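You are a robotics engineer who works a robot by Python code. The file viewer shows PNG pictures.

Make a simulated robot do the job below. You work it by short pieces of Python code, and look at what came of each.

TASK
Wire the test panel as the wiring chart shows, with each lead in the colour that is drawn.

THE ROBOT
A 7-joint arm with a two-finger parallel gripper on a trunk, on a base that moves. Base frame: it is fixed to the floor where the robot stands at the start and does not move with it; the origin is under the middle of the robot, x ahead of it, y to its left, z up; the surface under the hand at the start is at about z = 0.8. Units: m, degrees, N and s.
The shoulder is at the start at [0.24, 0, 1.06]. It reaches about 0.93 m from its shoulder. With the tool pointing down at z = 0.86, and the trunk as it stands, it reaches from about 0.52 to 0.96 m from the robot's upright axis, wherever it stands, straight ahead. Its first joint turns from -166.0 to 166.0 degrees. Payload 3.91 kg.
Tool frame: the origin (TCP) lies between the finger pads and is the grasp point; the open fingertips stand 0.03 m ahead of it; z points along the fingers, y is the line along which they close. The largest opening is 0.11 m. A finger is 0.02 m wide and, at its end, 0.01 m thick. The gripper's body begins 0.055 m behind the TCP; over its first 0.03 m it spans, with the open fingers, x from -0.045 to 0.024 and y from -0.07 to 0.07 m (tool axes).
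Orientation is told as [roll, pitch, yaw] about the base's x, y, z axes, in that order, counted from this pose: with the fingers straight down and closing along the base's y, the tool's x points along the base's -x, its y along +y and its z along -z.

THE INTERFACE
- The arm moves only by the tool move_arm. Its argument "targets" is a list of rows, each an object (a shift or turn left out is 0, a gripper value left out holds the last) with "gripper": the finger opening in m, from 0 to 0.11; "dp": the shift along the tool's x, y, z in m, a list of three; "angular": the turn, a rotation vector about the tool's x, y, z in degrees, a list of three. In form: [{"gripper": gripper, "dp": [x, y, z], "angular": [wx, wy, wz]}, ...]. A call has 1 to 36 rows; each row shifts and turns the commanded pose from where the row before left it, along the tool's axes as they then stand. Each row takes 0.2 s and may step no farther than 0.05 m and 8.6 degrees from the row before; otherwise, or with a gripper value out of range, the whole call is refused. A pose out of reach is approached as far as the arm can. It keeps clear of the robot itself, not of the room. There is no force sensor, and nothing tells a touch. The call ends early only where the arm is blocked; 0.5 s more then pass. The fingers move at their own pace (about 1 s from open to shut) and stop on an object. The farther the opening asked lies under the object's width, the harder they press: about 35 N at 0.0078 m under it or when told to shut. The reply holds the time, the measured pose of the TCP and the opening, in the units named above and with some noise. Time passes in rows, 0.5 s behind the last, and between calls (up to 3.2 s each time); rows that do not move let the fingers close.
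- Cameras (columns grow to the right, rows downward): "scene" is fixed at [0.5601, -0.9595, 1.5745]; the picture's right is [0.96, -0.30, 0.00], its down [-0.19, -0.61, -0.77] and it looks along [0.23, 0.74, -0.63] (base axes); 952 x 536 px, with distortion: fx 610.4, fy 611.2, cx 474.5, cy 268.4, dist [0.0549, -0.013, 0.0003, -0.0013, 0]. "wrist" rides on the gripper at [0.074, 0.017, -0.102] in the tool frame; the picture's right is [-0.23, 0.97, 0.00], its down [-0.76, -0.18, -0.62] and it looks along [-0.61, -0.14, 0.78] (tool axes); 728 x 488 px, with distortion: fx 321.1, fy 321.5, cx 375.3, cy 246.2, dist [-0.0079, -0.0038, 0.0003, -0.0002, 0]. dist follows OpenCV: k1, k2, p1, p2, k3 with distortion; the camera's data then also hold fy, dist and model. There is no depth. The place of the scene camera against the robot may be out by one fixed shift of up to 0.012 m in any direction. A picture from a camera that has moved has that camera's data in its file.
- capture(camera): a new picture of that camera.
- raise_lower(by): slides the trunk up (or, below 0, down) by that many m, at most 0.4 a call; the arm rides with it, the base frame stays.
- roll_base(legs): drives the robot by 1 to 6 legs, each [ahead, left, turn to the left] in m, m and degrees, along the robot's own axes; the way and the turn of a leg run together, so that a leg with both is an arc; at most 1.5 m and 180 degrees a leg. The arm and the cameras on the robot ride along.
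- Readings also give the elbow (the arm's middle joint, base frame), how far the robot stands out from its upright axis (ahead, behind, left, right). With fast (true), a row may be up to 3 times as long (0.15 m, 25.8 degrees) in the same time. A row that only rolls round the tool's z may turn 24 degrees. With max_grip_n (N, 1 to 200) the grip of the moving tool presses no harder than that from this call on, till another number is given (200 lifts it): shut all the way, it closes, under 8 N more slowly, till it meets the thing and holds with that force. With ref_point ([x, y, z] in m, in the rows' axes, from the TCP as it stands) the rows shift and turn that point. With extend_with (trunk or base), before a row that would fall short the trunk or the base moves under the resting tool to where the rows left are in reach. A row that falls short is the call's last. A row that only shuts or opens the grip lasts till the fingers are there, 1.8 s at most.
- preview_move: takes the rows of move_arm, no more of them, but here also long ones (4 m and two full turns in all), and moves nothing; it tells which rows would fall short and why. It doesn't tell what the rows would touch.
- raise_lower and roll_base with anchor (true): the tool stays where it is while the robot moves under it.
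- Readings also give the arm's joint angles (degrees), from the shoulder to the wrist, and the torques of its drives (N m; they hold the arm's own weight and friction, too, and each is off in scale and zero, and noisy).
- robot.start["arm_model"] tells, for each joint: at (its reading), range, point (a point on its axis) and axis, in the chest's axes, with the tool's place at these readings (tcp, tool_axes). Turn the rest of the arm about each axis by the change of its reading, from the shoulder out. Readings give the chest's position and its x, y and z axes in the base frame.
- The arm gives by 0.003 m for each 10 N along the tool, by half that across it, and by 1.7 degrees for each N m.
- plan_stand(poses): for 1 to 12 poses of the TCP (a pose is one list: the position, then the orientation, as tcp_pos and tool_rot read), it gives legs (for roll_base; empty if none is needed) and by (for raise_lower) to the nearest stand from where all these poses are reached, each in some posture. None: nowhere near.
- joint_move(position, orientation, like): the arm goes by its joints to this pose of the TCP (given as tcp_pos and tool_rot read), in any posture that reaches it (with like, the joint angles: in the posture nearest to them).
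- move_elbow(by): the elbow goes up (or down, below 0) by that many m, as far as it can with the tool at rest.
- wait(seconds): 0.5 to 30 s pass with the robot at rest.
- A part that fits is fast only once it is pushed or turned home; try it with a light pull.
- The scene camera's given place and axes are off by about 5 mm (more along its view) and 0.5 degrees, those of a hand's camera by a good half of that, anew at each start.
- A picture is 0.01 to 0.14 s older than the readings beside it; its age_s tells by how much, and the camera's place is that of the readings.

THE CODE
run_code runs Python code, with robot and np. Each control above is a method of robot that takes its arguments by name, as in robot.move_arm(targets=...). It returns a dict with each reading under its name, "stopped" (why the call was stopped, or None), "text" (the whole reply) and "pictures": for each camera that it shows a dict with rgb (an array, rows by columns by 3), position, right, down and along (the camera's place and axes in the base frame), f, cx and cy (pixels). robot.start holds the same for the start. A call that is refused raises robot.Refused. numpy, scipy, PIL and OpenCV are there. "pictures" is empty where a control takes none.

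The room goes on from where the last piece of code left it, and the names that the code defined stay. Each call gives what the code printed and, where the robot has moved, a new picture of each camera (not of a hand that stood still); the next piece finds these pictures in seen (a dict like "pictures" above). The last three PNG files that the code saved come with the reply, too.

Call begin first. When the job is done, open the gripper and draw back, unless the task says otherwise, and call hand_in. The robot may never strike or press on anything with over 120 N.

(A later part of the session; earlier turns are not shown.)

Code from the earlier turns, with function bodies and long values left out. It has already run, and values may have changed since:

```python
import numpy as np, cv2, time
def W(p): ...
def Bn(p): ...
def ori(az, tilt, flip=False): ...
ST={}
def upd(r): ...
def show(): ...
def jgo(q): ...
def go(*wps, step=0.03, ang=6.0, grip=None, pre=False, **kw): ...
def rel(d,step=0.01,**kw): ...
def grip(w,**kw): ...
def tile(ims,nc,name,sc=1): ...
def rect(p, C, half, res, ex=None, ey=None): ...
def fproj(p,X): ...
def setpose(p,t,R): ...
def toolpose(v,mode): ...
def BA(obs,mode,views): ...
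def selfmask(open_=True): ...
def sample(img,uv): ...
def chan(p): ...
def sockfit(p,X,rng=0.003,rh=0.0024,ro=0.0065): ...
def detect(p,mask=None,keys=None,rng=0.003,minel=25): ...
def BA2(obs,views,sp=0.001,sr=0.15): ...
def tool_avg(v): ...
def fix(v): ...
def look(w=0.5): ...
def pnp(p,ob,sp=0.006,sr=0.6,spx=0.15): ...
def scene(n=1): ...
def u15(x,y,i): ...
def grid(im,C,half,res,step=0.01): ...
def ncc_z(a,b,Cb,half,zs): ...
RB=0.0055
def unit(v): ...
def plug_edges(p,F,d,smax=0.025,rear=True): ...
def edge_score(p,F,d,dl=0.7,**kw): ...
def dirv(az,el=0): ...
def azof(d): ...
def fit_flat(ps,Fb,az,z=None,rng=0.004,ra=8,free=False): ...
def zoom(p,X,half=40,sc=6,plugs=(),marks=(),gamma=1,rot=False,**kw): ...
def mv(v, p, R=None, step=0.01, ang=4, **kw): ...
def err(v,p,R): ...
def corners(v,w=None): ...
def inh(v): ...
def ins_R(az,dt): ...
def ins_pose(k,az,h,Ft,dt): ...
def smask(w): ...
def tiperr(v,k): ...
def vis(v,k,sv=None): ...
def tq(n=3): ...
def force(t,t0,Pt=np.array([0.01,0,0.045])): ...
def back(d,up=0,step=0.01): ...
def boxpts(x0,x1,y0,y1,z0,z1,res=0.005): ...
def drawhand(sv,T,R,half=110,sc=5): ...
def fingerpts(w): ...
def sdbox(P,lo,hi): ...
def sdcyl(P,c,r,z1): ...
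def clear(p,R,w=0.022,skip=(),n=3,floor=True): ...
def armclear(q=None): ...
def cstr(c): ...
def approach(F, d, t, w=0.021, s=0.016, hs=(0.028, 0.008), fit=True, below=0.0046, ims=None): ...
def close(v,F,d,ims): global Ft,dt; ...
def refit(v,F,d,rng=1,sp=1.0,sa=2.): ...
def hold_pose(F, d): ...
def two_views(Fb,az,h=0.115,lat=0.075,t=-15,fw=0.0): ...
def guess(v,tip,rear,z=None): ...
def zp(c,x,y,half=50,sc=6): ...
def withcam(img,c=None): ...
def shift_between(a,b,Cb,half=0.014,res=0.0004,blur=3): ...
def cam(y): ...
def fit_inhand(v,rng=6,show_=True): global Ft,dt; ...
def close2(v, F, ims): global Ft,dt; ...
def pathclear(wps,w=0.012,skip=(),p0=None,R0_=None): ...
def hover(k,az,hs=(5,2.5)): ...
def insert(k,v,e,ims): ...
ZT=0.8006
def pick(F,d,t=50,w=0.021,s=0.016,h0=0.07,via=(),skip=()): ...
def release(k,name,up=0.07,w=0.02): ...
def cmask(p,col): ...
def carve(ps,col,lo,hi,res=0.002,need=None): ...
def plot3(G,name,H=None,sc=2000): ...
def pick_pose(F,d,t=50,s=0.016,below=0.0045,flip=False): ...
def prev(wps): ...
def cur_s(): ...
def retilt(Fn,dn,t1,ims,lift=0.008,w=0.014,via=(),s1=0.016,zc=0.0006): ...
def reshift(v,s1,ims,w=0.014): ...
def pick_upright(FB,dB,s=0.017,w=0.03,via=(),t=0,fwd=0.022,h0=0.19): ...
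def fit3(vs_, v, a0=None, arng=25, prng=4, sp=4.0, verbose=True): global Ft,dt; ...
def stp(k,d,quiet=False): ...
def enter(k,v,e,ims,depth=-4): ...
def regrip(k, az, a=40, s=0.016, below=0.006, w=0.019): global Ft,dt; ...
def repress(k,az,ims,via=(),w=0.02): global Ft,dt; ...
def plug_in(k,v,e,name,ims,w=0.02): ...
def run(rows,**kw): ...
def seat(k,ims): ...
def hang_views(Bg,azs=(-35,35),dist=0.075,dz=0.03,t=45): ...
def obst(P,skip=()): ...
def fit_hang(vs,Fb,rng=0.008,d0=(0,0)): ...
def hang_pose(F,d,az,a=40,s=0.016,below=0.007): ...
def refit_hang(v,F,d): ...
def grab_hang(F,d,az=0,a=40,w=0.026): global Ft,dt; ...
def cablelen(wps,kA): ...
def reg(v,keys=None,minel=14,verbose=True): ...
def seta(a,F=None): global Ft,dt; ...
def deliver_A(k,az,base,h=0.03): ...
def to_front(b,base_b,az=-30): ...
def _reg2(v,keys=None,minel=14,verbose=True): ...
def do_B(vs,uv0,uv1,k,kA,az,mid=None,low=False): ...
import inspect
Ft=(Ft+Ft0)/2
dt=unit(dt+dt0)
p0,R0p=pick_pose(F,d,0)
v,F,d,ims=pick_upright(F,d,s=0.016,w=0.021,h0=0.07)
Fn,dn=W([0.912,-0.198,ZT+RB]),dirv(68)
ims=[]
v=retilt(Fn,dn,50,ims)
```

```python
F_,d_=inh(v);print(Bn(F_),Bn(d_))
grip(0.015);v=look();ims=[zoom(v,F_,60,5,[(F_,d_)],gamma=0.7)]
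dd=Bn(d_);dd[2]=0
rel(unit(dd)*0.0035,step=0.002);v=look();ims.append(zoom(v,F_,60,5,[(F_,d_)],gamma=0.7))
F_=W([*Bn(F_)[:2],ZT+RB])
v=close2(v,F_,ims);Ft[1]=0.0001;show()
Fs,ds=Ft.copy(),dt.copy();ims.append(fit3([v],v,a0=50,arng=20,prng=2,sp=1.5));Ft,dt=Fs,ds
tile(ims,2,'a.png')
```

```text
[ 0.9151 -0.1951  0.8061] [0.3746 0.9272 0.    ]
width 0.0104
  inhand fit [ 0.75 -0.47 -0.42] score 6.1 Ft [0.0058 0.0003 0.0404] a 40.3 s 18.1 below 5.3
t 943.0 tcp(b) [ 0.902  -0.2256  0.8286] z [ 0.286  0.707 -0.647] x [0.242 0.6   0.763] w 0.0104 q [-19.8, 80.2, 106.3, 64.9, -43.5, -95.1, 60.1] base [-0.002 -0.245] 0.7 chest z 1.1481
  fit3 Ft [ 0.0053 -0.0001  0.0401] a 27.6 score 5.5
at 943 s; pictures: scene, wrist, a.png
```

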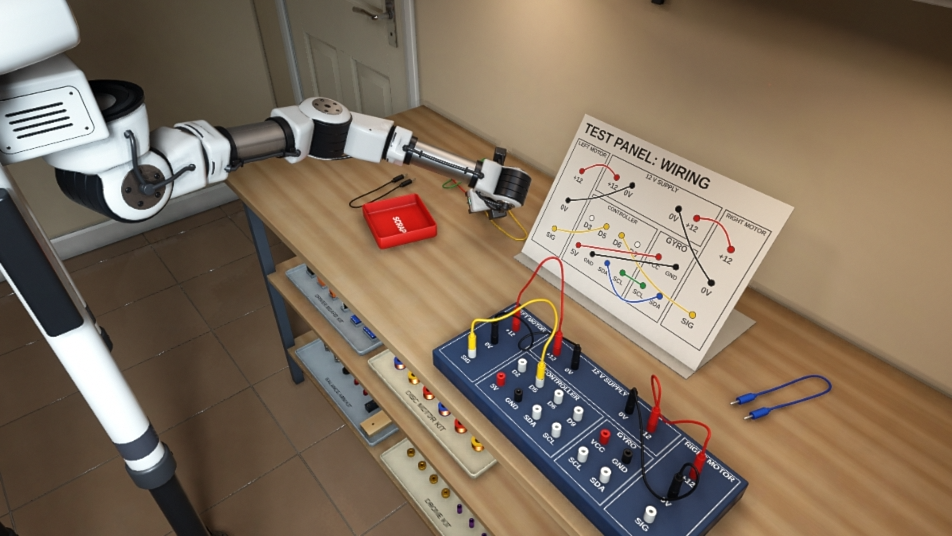

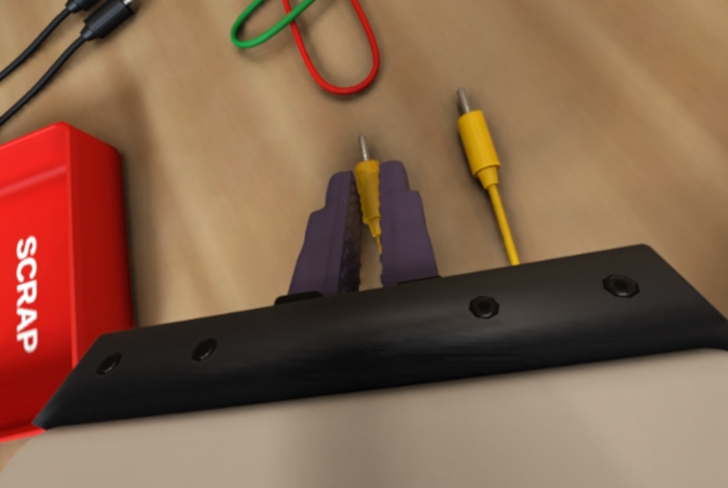

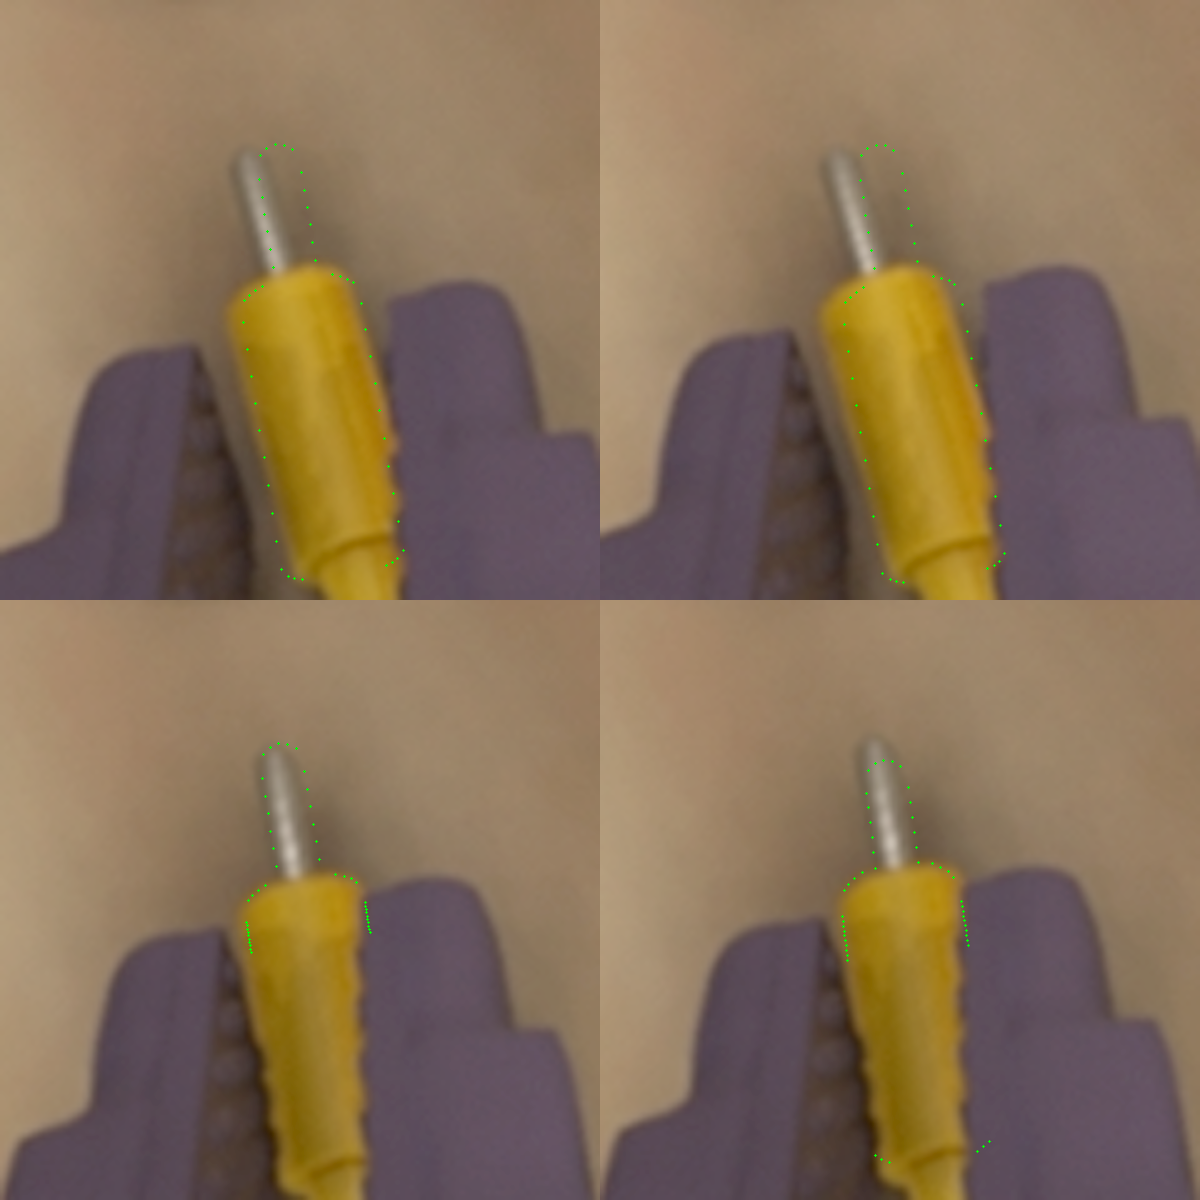

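```python
def lift_out(azd,pm,az1=-55):
    rel([0,0,0.02]);p=Bn(ST['p']);a0=azd-180;pm=np.array(pm)
    wps=[([*(p[:2]*0.7+pm*0.3),0.91],ori(a0+(az1-a0)*0.15,-25)),([*(p[:2]*0.3+pm*0.7),1.0],ori(a0+(az1-a0)*0.5,5)),([*pm,1.13],ins_R(az1,dt))]
    t=prev(wps);print(t)
    if pathclear(wps)<5 or 'short' in t: raise Exception('path')
    go(*wps,step=0.015,ang=5);upd(robot.wait(seconds=1));show();print(armclear())
lift_out(68,(0.86,-0.27))
v=look();tile([fit_inhand(v,2)],1,'a.png')
```

```text
every row is in reach
path: finger/table:34 rail/chart:92 wrist/shelf:46
t 951.2 tcp(b) [ 0.8594 -0.2735  1.1286] z [ 0.369 -0.525 -0.767] x [-0.436  0.631 -0.641] w 0.0101 q [-41.3, 75.7, 51.0, 88.3, -83.5, -88.9, 16.5] base [-0.002 -0.245] 0.7 chest z 1.1481
[(50, 'shelf'), (200, 'table')]
  inhand fit [-0.21 -0.15 -0.4 ] score 11.7 Ft [0.0056 0.0001 0.0402] a 40.3 s 17.9 below 5.3
at 952 s; pictures: scene, wrist, a.png
```

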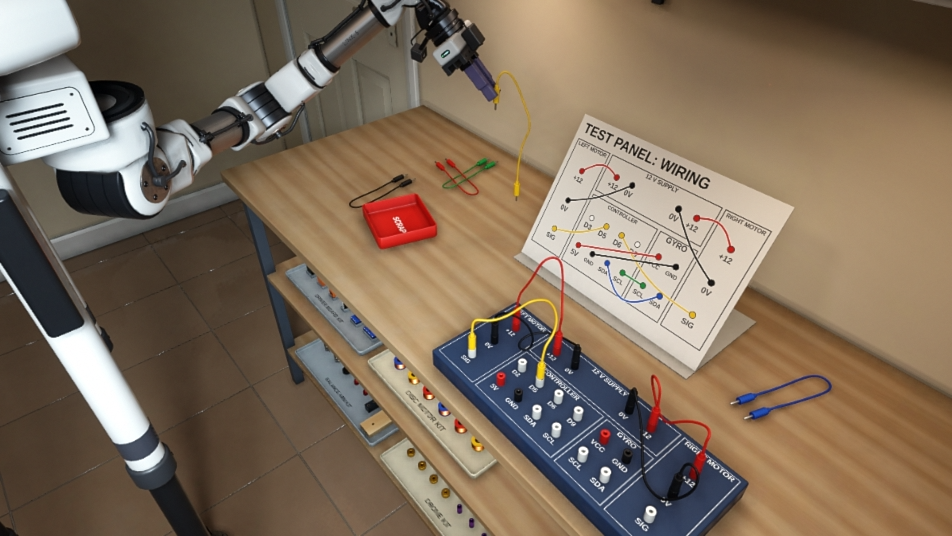

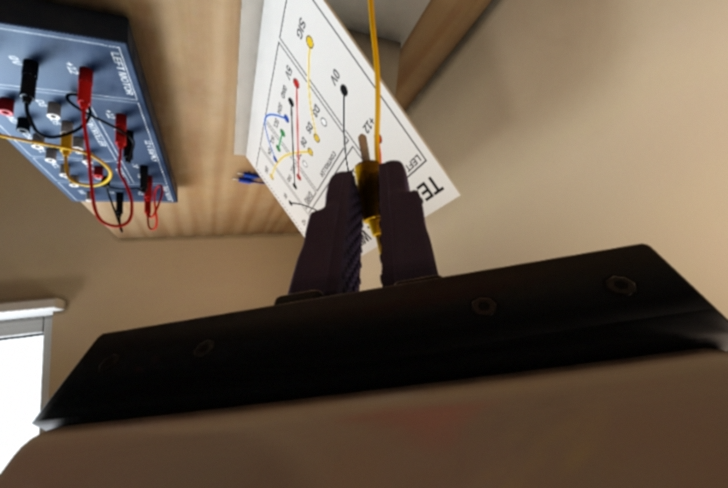

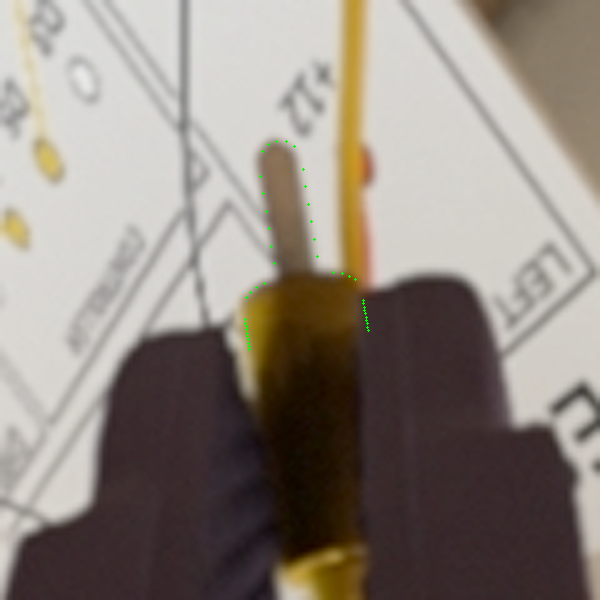

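```python
k='RSIG';az=-60
v,e=deliver_A(k,az,(-0.22,-0.76))
tile(vis(v,k),3,'a.png')
```

```text
finger/R0:22 finger/panel:23 finger/gSDA:37
t 962.2 tcp(b) [ 0.4239 -0.7936  1.131 ] z [ 0.323 -0.561 -0.763] x [-0.386  0.658 -0.647] w 0.0101 q [-58.8, 65.3, 47.8, 128.2, -93.8, -97.1, -0.7] base [-0.221 -0.765] 1.1 chest z 1.1492
every row is in reach
path: finger/R0:274 finger/panel:115 finger/R0:41
t 975.8 tcp(b) [ 0.5713 -0.9115  0.9393] z [ 0.324 -0.56  -0.763] x [-0.379  0.662 -0.647] w 0.0108 q [-44.2, 56.7, 70.3, 105.7, -68.1, -75.2, 11.6] base [-0.221 -0.765] 1.1 chest z 1.1482
[(177, 'panel'), (181, 'SDA')]
reg ['RSIG'] dT [-0.1  0.2 -0.3] rms 0.05
tip-socket mm [ 0.34 -0.5   9.84] lean [-0.11 -0.31] tq [-0.18, 14.14, -7.05, 4.69, -0.12, 0.78, -0.07]
tip-socket mm [-0.04  0.65  5.26] lean [-0.12 -0.38] tq [-0.04, 13.54, -6.94, 4.82, -0.08, 0.75, -0.07]
tip-socket mm [ 0.91 -0.28  2.6 ] lean [-0.08 -0.33] tq [0.01, 13.59, -6.82, 4.95, -0.16, 0.71, -0.07]
at 980 s; pictures: scene, wrist, a.png
```

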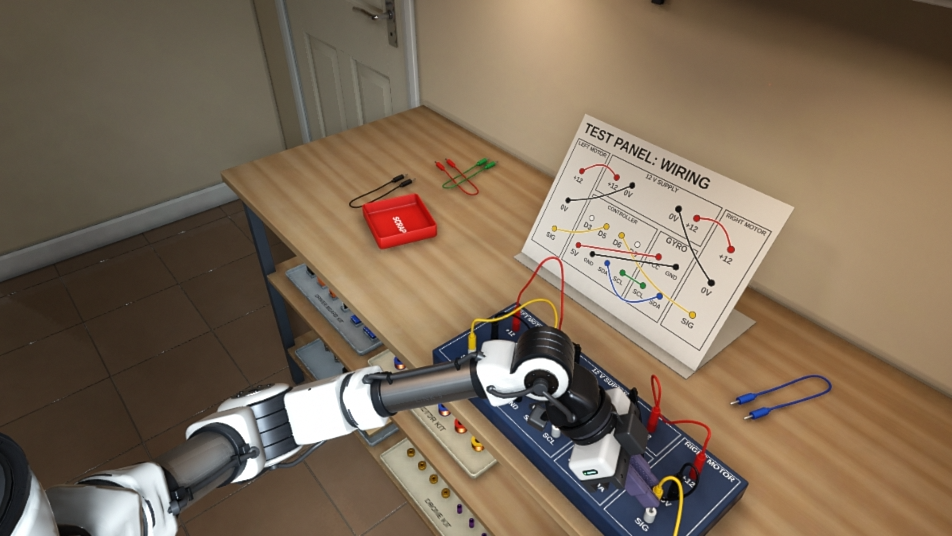

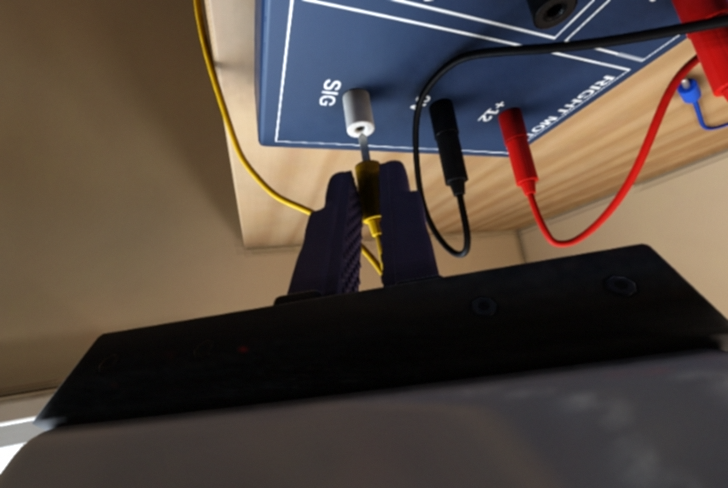

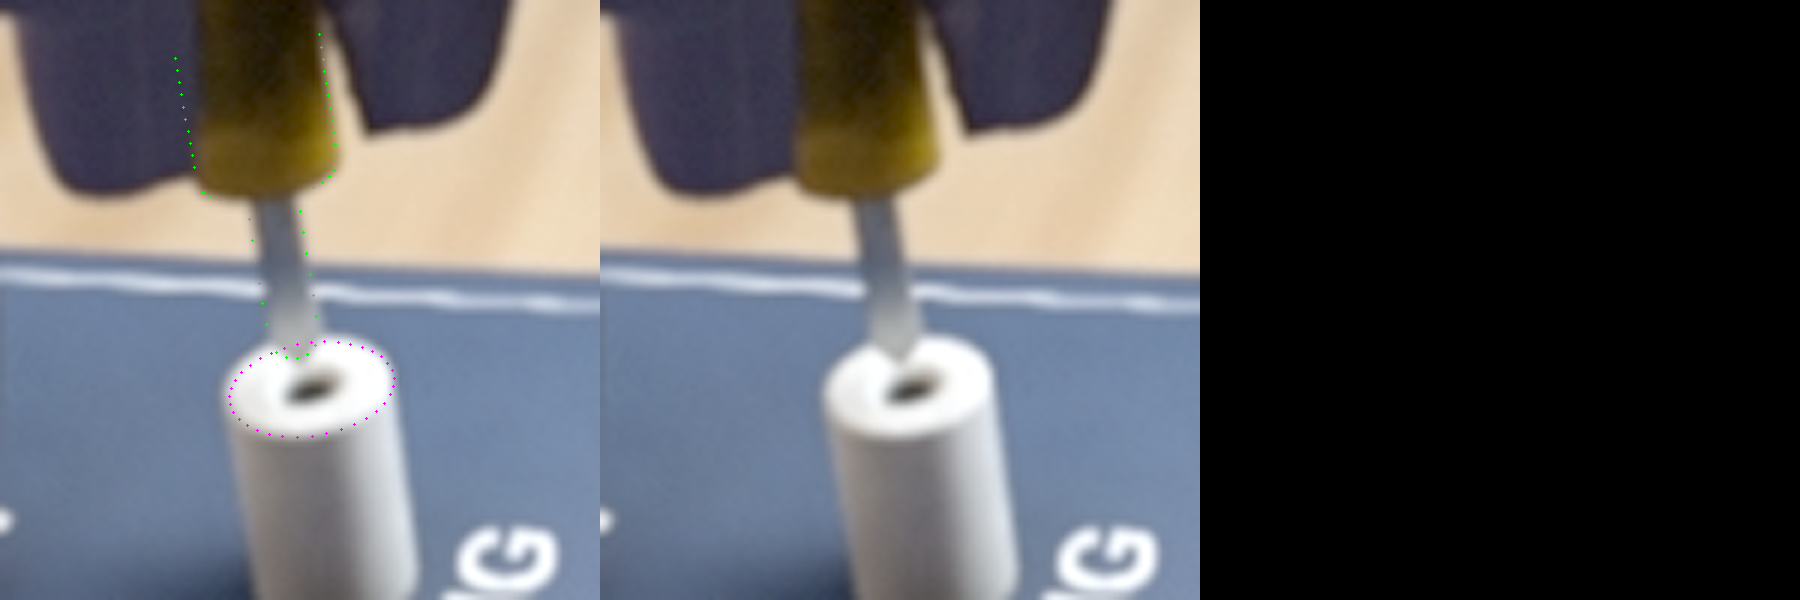

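```python
ims=[];ok=plug_in(k,v,e,'yellow2',ims)
tile(ims,3,'a.png');show()
```

```text
e [-0.4 -0.   0.6] F [ 0.1 -0.  -0. ]
  e [ 1.4 -1.  -3.9] F [ 1.7 -2.1  1.9]
  pushed: e [  0.5  -0.7 -15.9] F [ 0.9 -1.6 16.7]
  pull test: moved 0.1 mm at -5.7 N
  pressed: e [  0.5  -0.9 -16. ] F [-0.2 -0.7 15.2]
seated True
t 1008.5 tcp(b) [ 0.5587 -0.8906  0.989 ] z [ 0.318 -0.563 -0.763] x [-0.386  0.658 -0.647] w 0.0197 q [-45.5, 59.9, 66.1, 108.7, -72.9, -80.0, 9.4] base [-0.221 -0.765] 1.1 chest z 1.1498
at 1008 s; pictures: scene, wrist, a.png
```

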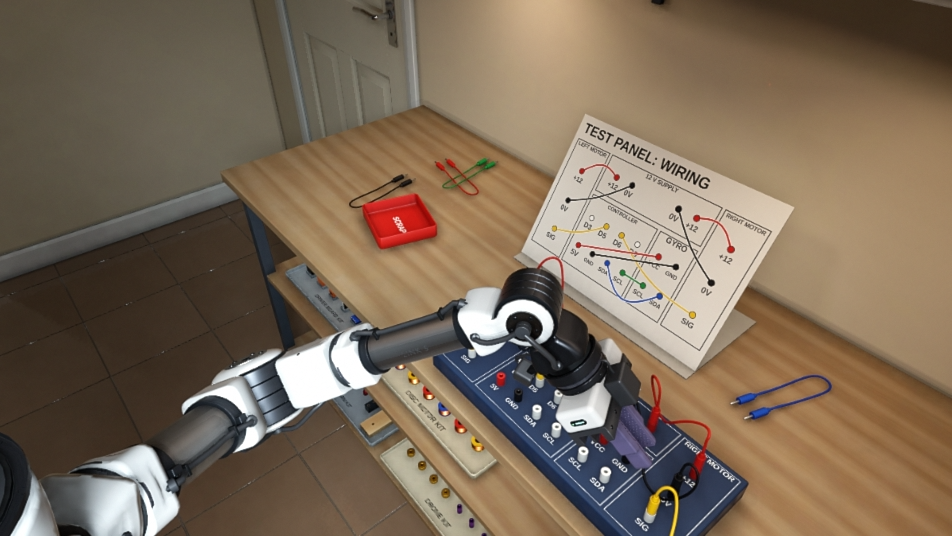

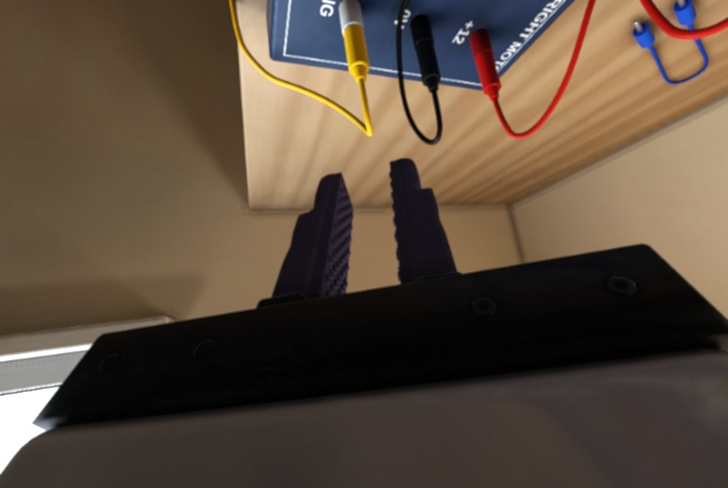

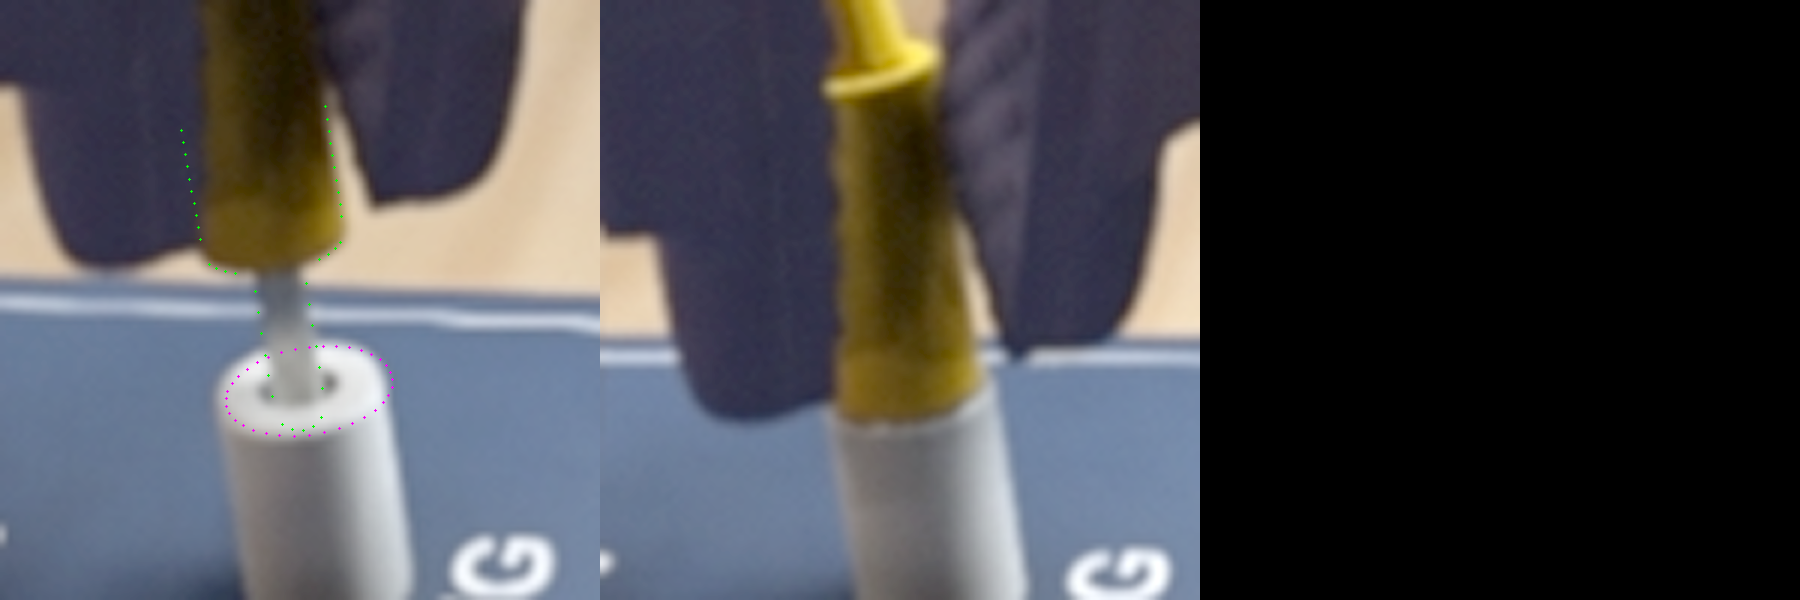

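```python
to_front(-0.96,-0.78)
vs=hang_views([0.50,-0.96,0.70],dist=0.10)
def showv(vs,name='a.png'):
    tile([u['rgb'] for u in vs],2,name)
showv(vs);print(armclear(),Bn(ST['r']['elbow']))
```

```text
path: finger/panel:119 finger/table:64
path: finger/table:51
path: finger/table:54
t 1020.1 tcp(b) [ 0.4185 -1.0174  0.7296] z [ 0.582  0.401 -0.707] x [-0.581 -0.403 -0.707] w 0.1096 q [-0.4, 32.0, 61.7, 83.5, 17.5, -100.1, -87.7] base [-0.333 -0.773] 1.0 chest z 1.1475
[(170, 'table'), (214, 'panel')] [ 0.1076 -0.7923  0.8511]
at 1020 s; pictures: scene, wrist, a.png
```

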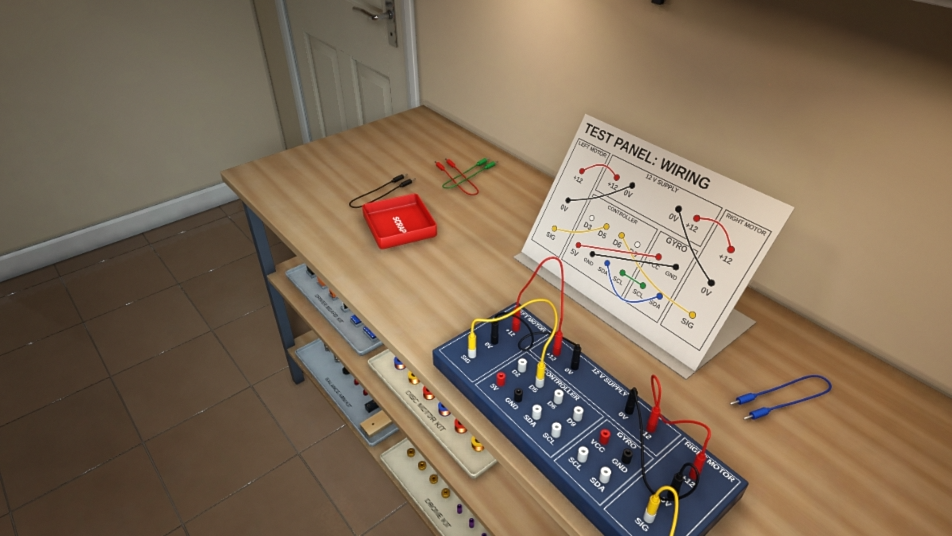

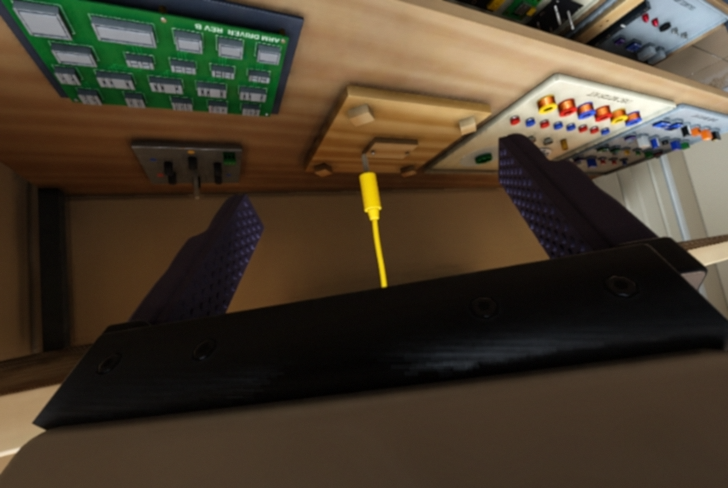

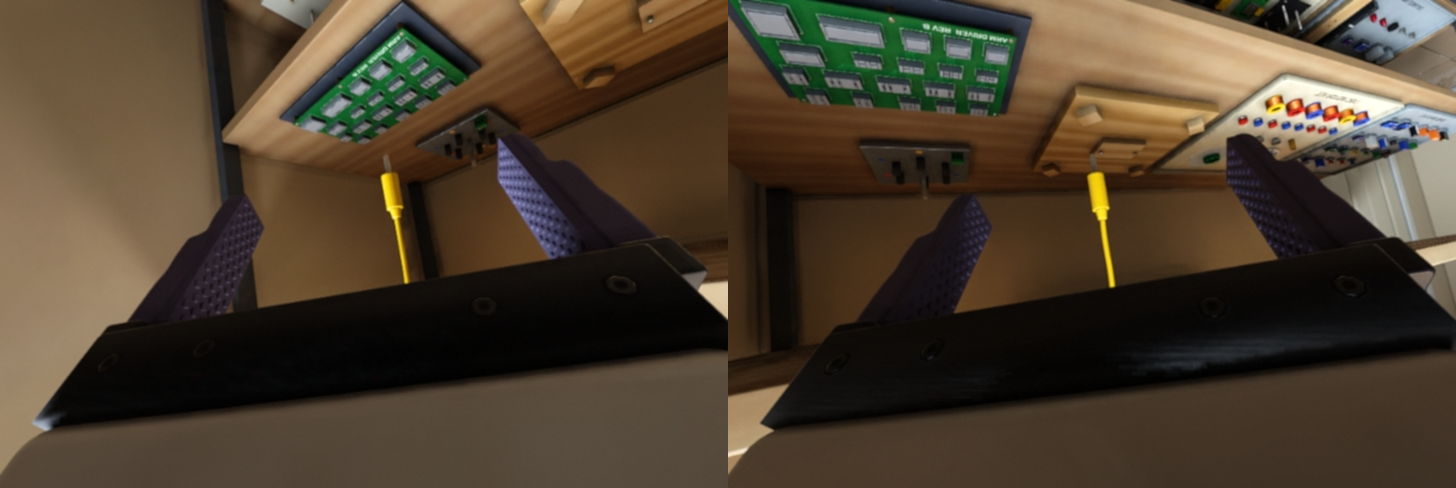

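```python
k='D6';az=0
v,e=do_B(vs,(390,174),(368,173),k,'RSIG',az,mid=[[0.50,-0.85,0.95],[0.55,-0.77,0.945]])
```

```text
[ 0.5128 -0.9648  0.672 ] [array([-0.3, -0.8]), array([-0. ,  0.9])]
hanging [ 0.5121 -0.9661  0.6729] lean [1.  1.2] score 10.7
grasp box/table:27 rail/table:38 finger/table:41
path: box/table:72
  refit [ 0.1 -0.2] score 8.9
err mm [-2.2 -0.2 -1.5] deg [-0.09 -0.11  0.07] w 0.0256 tq [-0.12, 11.8, -4.01, 7.48, 0.64, 0.4, -0.05]
err mm [ 1.6 -0.3  1.2] deg [0.08 0.42 0.08] w 0.0256 tq [0.04, 12.08, -3.96, 7.36, 0.64, 0.47, -0.08]
  refit [-0.4 -0.6] score 6.6
width 0.0103
  inhand fit [ 1.61 -0.53  0.72] score 6.5 Ft [0.0081 0.0001 0.0384] a 39.6 s 18.0 below 8.6
t 1029.5 tcp(b) [ 0.4942 -0.9682  0.7066] z [ 0.651  0.021 -0.759] x [-0.759  0.015 -0.651] w 0.0103 q [-22.2, 31.8, 69.6, 85.9, 1.6, -70.7, -50.4] base [-0.333 -0.773] 1.0 chest z 1.1477
finger/D5:11 finger/D9:15 finger/panel:23
path: box/table:30 finger/table:3
Traceback (most recent call last):
  File "code107", line 2, in <module>
    v,e=do_B(vs,(390,174),(368,173),k,'RSIG',az,mid=[[0.50,-0.85,0.95],[0.55,-0.77,0.945]])
        ~~~~^^^^^^^^^^^^^^^^^^^^^^^^^^^^^^^^^^^^^^^^^^^^^^^^^^^^^^^^^^^^^^^^^^^^^^^^^^^^^^^
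  File "code89", line 17, in do_B
    if pathclear(wps)<5: raise Exception('path')
                         ^^^^^^^^^^^^^^^^^^^^^^^
Exception: path
at 1030 s; pictures: scene, wrist
```

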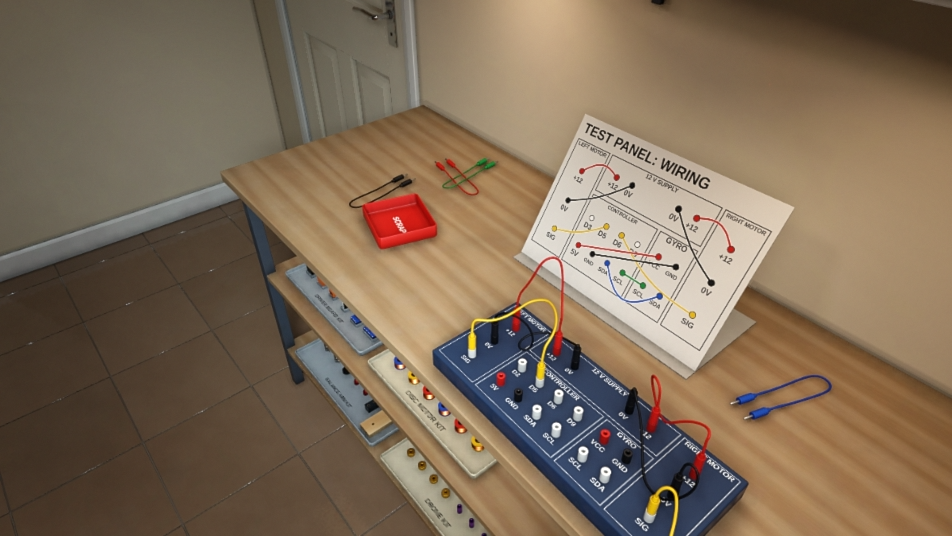

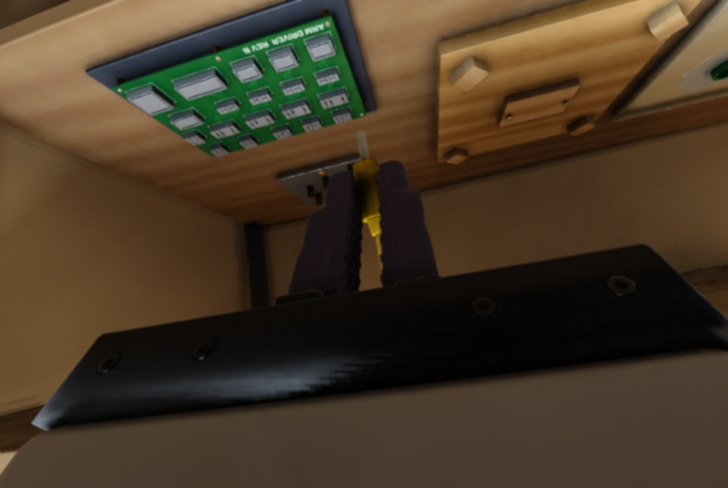

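```python
def rise_B(a=0.462):
    R=ST['R'];p=Bn(ST['p'])
    wps=[([a+0.008,p[1],p[2]+0.012],R),([a,p[1],p[2]+0.05],R),([a,p[1],0.94],R)]
    if pathclear(wps)<5: raise Exception('path')
    go(*wps,step=0.015)
    if Bn(ST['r']['elbow'])[2]<1.05: upd(robot.move_elbow(by=float(1.1-Bn(ST['r']['elbow'])[2])));upd(robot.wait(seconds=0.5))
    show();print(Bn(ST['r']['elbow']))
def carry_B(k,kA,az,mid,h=0.03,mx=0.235):
    pi,Ri=ins_pose(k,az,h,Ft,dt);print(cstr(clear(*ins_pose(k,az,-0.016,Ft,dt),0.02,skip=[k])))
    wps=[(m,Ri) for m in mid]+[(Bn(pi),Ri)];t=prev(wps);print('cable',cablelen(wps,kA),t)
    if pathclear(wps)<5 or 'short' in t or cablelen(wps,kA)>mx: raise Exception('path')
    go(*wps,step=0.012);show();print(armclear())
rise_B()
carry_B(k,'RSIG',az,[[0.50,-0.85,0.95],[0.55,-0.77,0.945]])
v,e=hover(k,az);tile(vis(v,k),3,'a.png')
```

```text
path: box/table:36 finger/table:34 finger/table:22
t 1035.9 tcp(b) [ 0.4615 -0.9667  0.9399] z [ 0.655  0.017 -0.755] x [-0.756  0.021 -0.655] w 0.0103 q [-28.6, 82.7, 92.8, 109.7, -41.5, -84.6, -81.6] base [-0.333 -0.773] 1.0 chest z 1.1478
[ 0.2349 -0.6243  1.1004]
finger/D5:11 finger/D9:15 finger/panel:23
cable 0.2123816466327668 every row is in reach
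path: finger/RSIG:78 finger/SCL:60 finger/D5:28
t 1041.3 tcp(b) [ 0.6041 -0.7275  0.9358] z [ 0.637  0.002 -0.771] x [-0.771 -0.003 -0.637] w 0.0103 q [-46.5, 82.9, 90.2, 86.5, -55.1, -59.9, -47.0] base [-0.333 -0.773] 1.0 chest z 1.1476
[(200, 'D5'), (203, 'SDA')]
reg ['D3', 'D6', 'D9', 'SCL', 'VCC', 'gGND', 'gSCL'] dT [-0.6 -0.2  0.2] rms 0.20
tip-socket mm [-0.01 -0.13 11.97] lean [-0.03 -0.03] tq [-0.2, 17.88, -8.67, 1.08, 0.56, 0.44, -0.07]
tip-socket mm [ 0.46 -0.14  5.17] lean [-0.03 -0.05] tq [-0.1, 18.5, -8.61, 1.24, 0.51, 0.5, -0.1]
tip-socket mm [ 0.54 -0.16  2.09] lean [-0.02 -0.  ] tq [-0.29, 18.37, -8.74, 1.44, 0.51, 0.49, -0.07]
at 1045 s; pictures: scene, wrist, a.png
```

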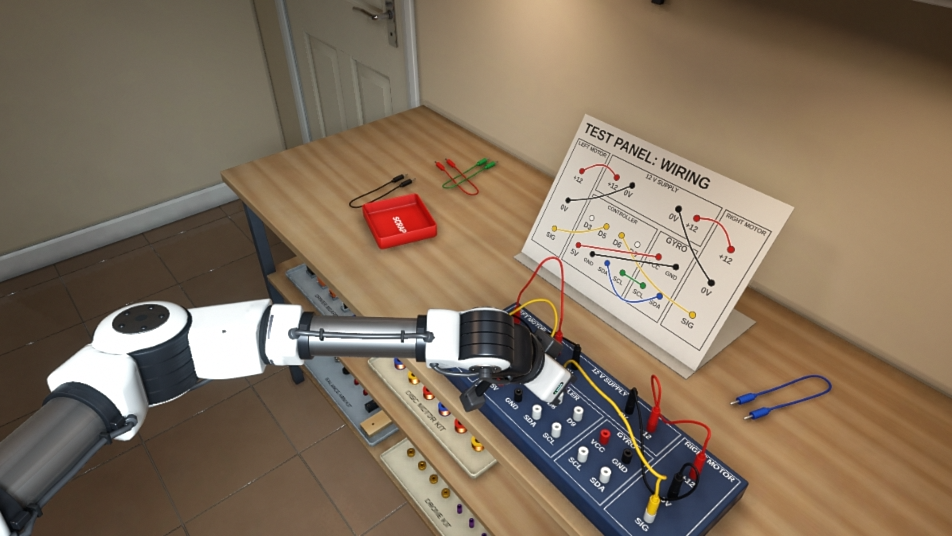

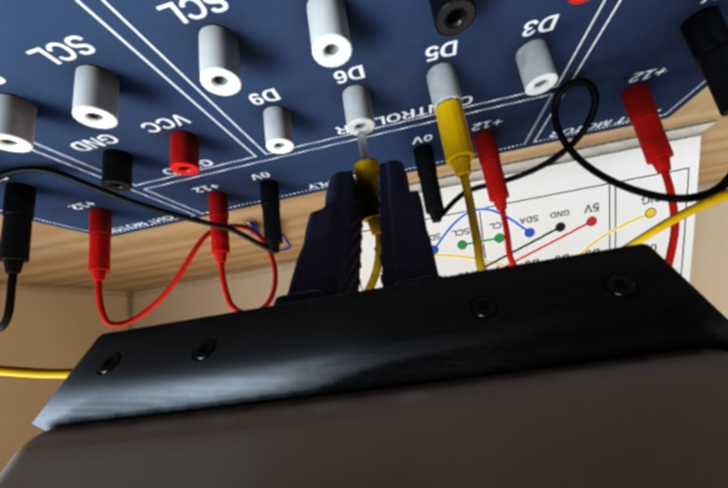

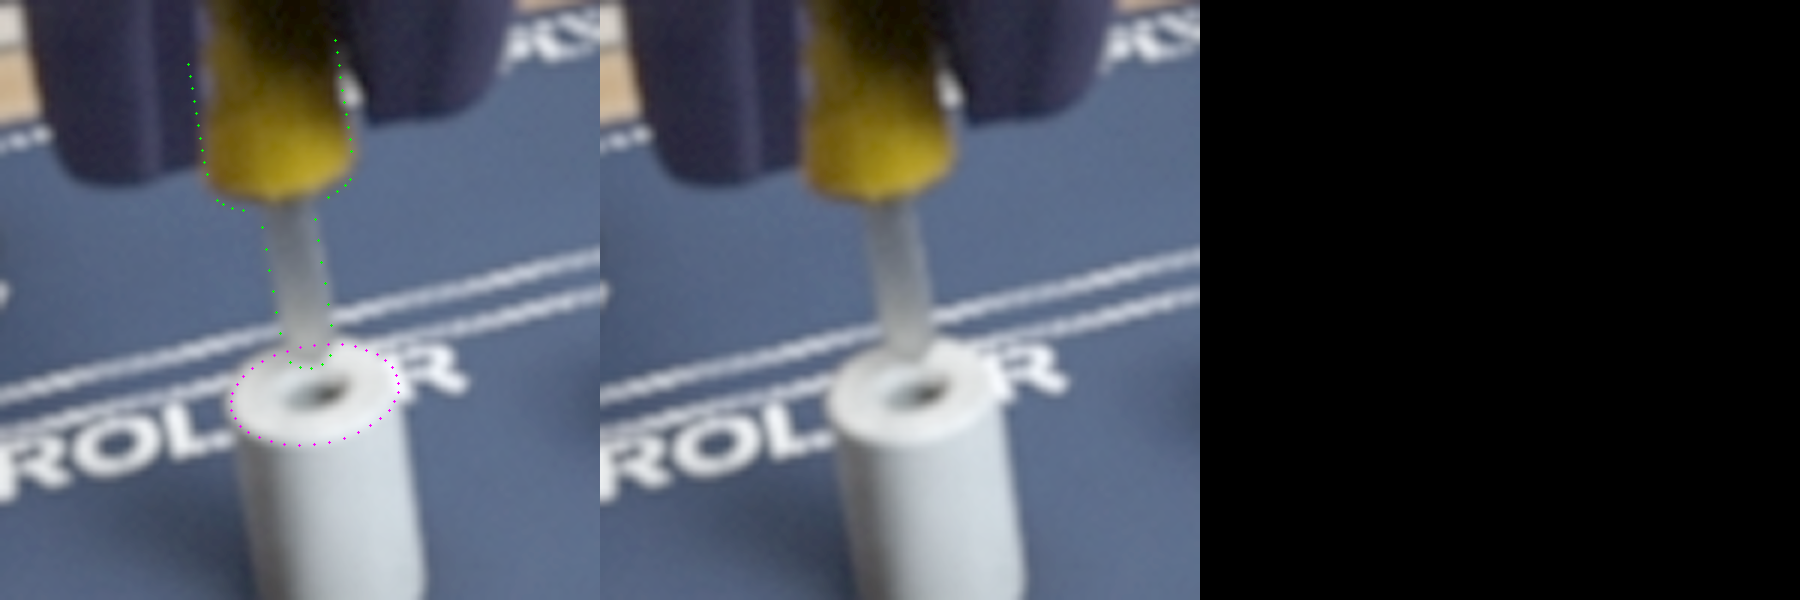

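```python
Ft=Ft+[-0.0004,0,0];e=tiperr(v,k)
ims=[];ok=plug_in(k,v,e,'yellow2',ims)
tile(ims,3,'a.png');show()
```

```text
tip-socket mm [ 0.85 -0.16  2.34] lean [-0.02 -0.  ] tq [-0.29, 18.37, -8.74, 1.44, 0.51, 0.49, -0.07]
  e [-1.4 -0.   0.4] F [-0.1 -0.   0.2]
  e [0.  0.1 0.4] F [-0.  -0.   0.1]
  e [ 0.1  0.6 -3.7] F [0.2 0.4 2.8]
  pushed: e [  0.1   0.5 -15.5] F [ 1.3  0.6 16. ]
  pull test: moved 0.2 mm at -4.9 N
  pressed: e [  0.1   0.5 -15.4] F [-1.3  0.4 14. ]
seated True
t 1076.0 tcp(b) [ 0.5831 -0.7271  0.9869] z [ 0.636 -0.005 -0.772] x [-0.772 -0.004 -0.636] w 0.0205 q [-49.6, 86.9, 86.9, 92.6, -59.0, -64.4, -47.8] base [-0.333 -0.773] 1.0 chest z 1.1443
at 1076 s; pictures: scene, wrist, a.png
```

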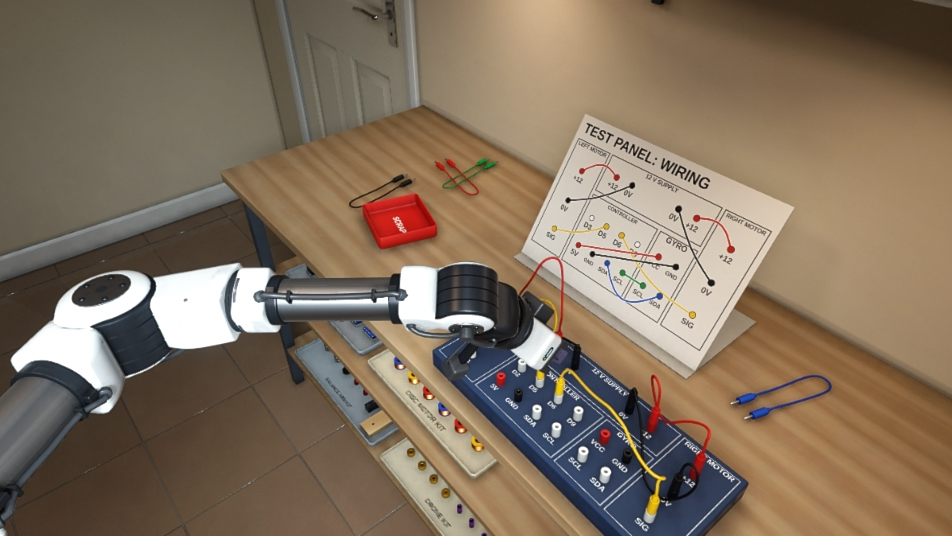

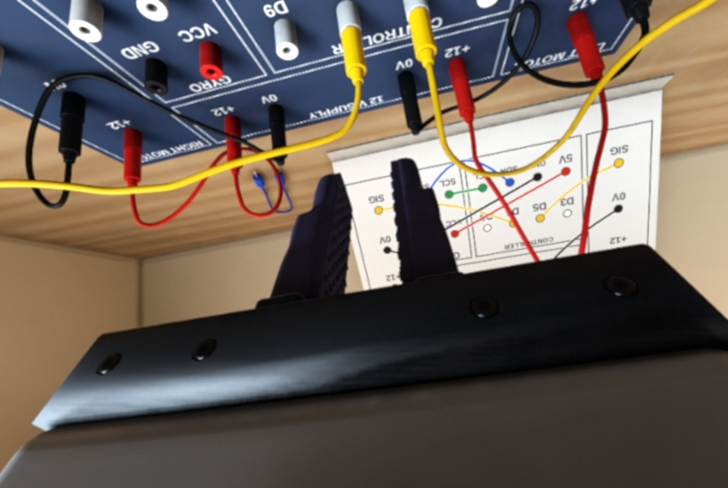

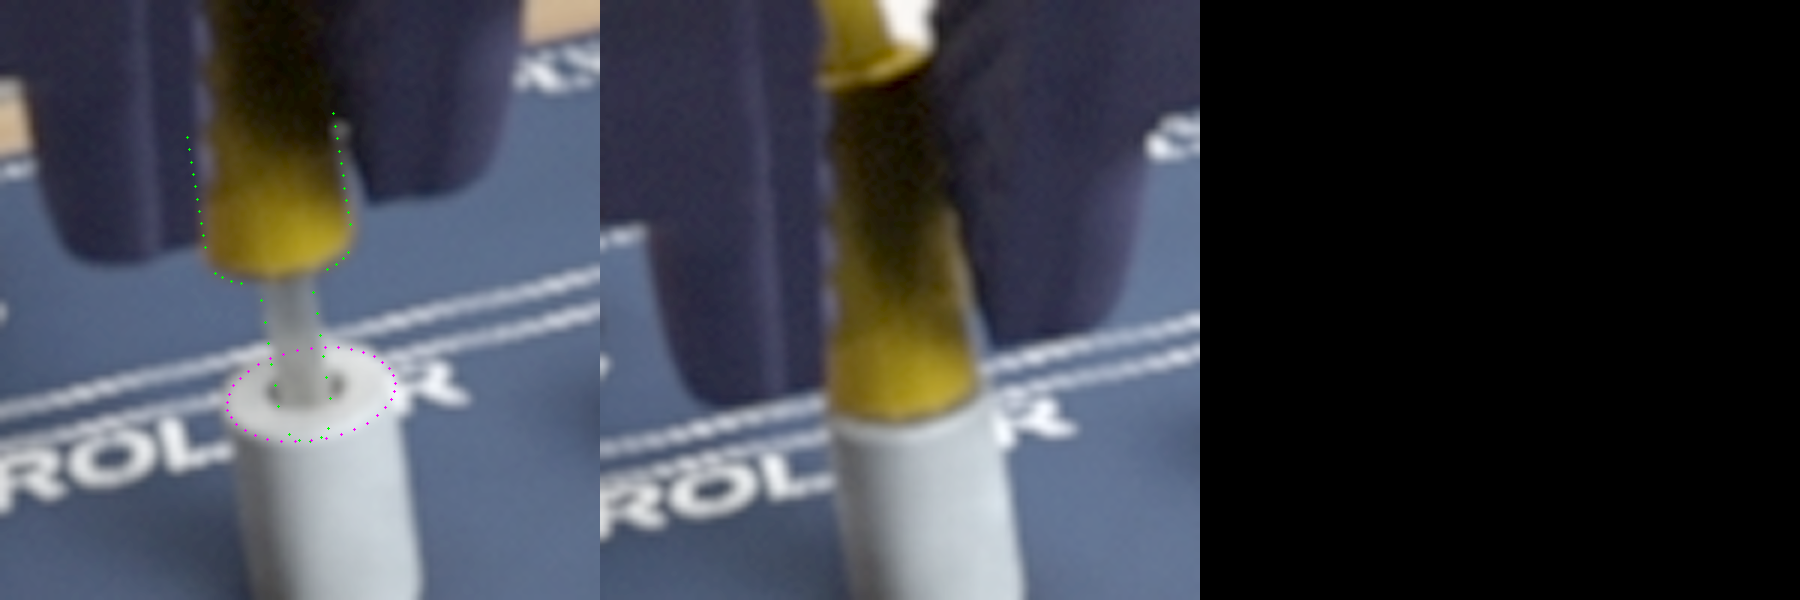

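```python
go(([0.52,-0.727,1.0],ori(0,40)),step=0.02)
cv=[]
for p_,a_,t_ in (([0.52,-0.75,0.98],-40,45),([0.52,-0.84,0.98],0,45),([0.53,-0.93,0.99],35,40),([0.60,-0.84,1.04],0,5)):
    if pathclear([(p_,ori(a_,t_))],0.11)<15: raise Exception('p')
    go((p_,ori(a_,t_)),grip=0.11,step=0.02,ang=7);cv.append(look())
sv=scene(2)
tile([u['rgb'][::-1,::-1] for u in cv],2,'b.png')
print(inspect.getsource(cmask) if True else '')
```

```text
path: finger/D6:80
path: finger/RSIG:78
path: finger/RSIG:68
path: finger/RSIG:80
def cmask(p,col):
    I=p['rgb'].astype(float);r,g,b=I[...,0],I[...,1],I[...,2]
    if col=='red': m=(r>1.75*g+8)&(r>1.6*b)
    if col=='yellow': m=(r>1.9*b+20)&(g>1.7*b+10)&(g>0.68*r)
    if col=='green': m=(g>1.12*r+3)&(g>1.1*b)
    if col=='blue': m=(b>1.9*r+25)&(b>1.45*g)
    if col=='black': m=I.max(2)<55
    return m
at 1086 s; pictures: scene, wrist, b.png
```

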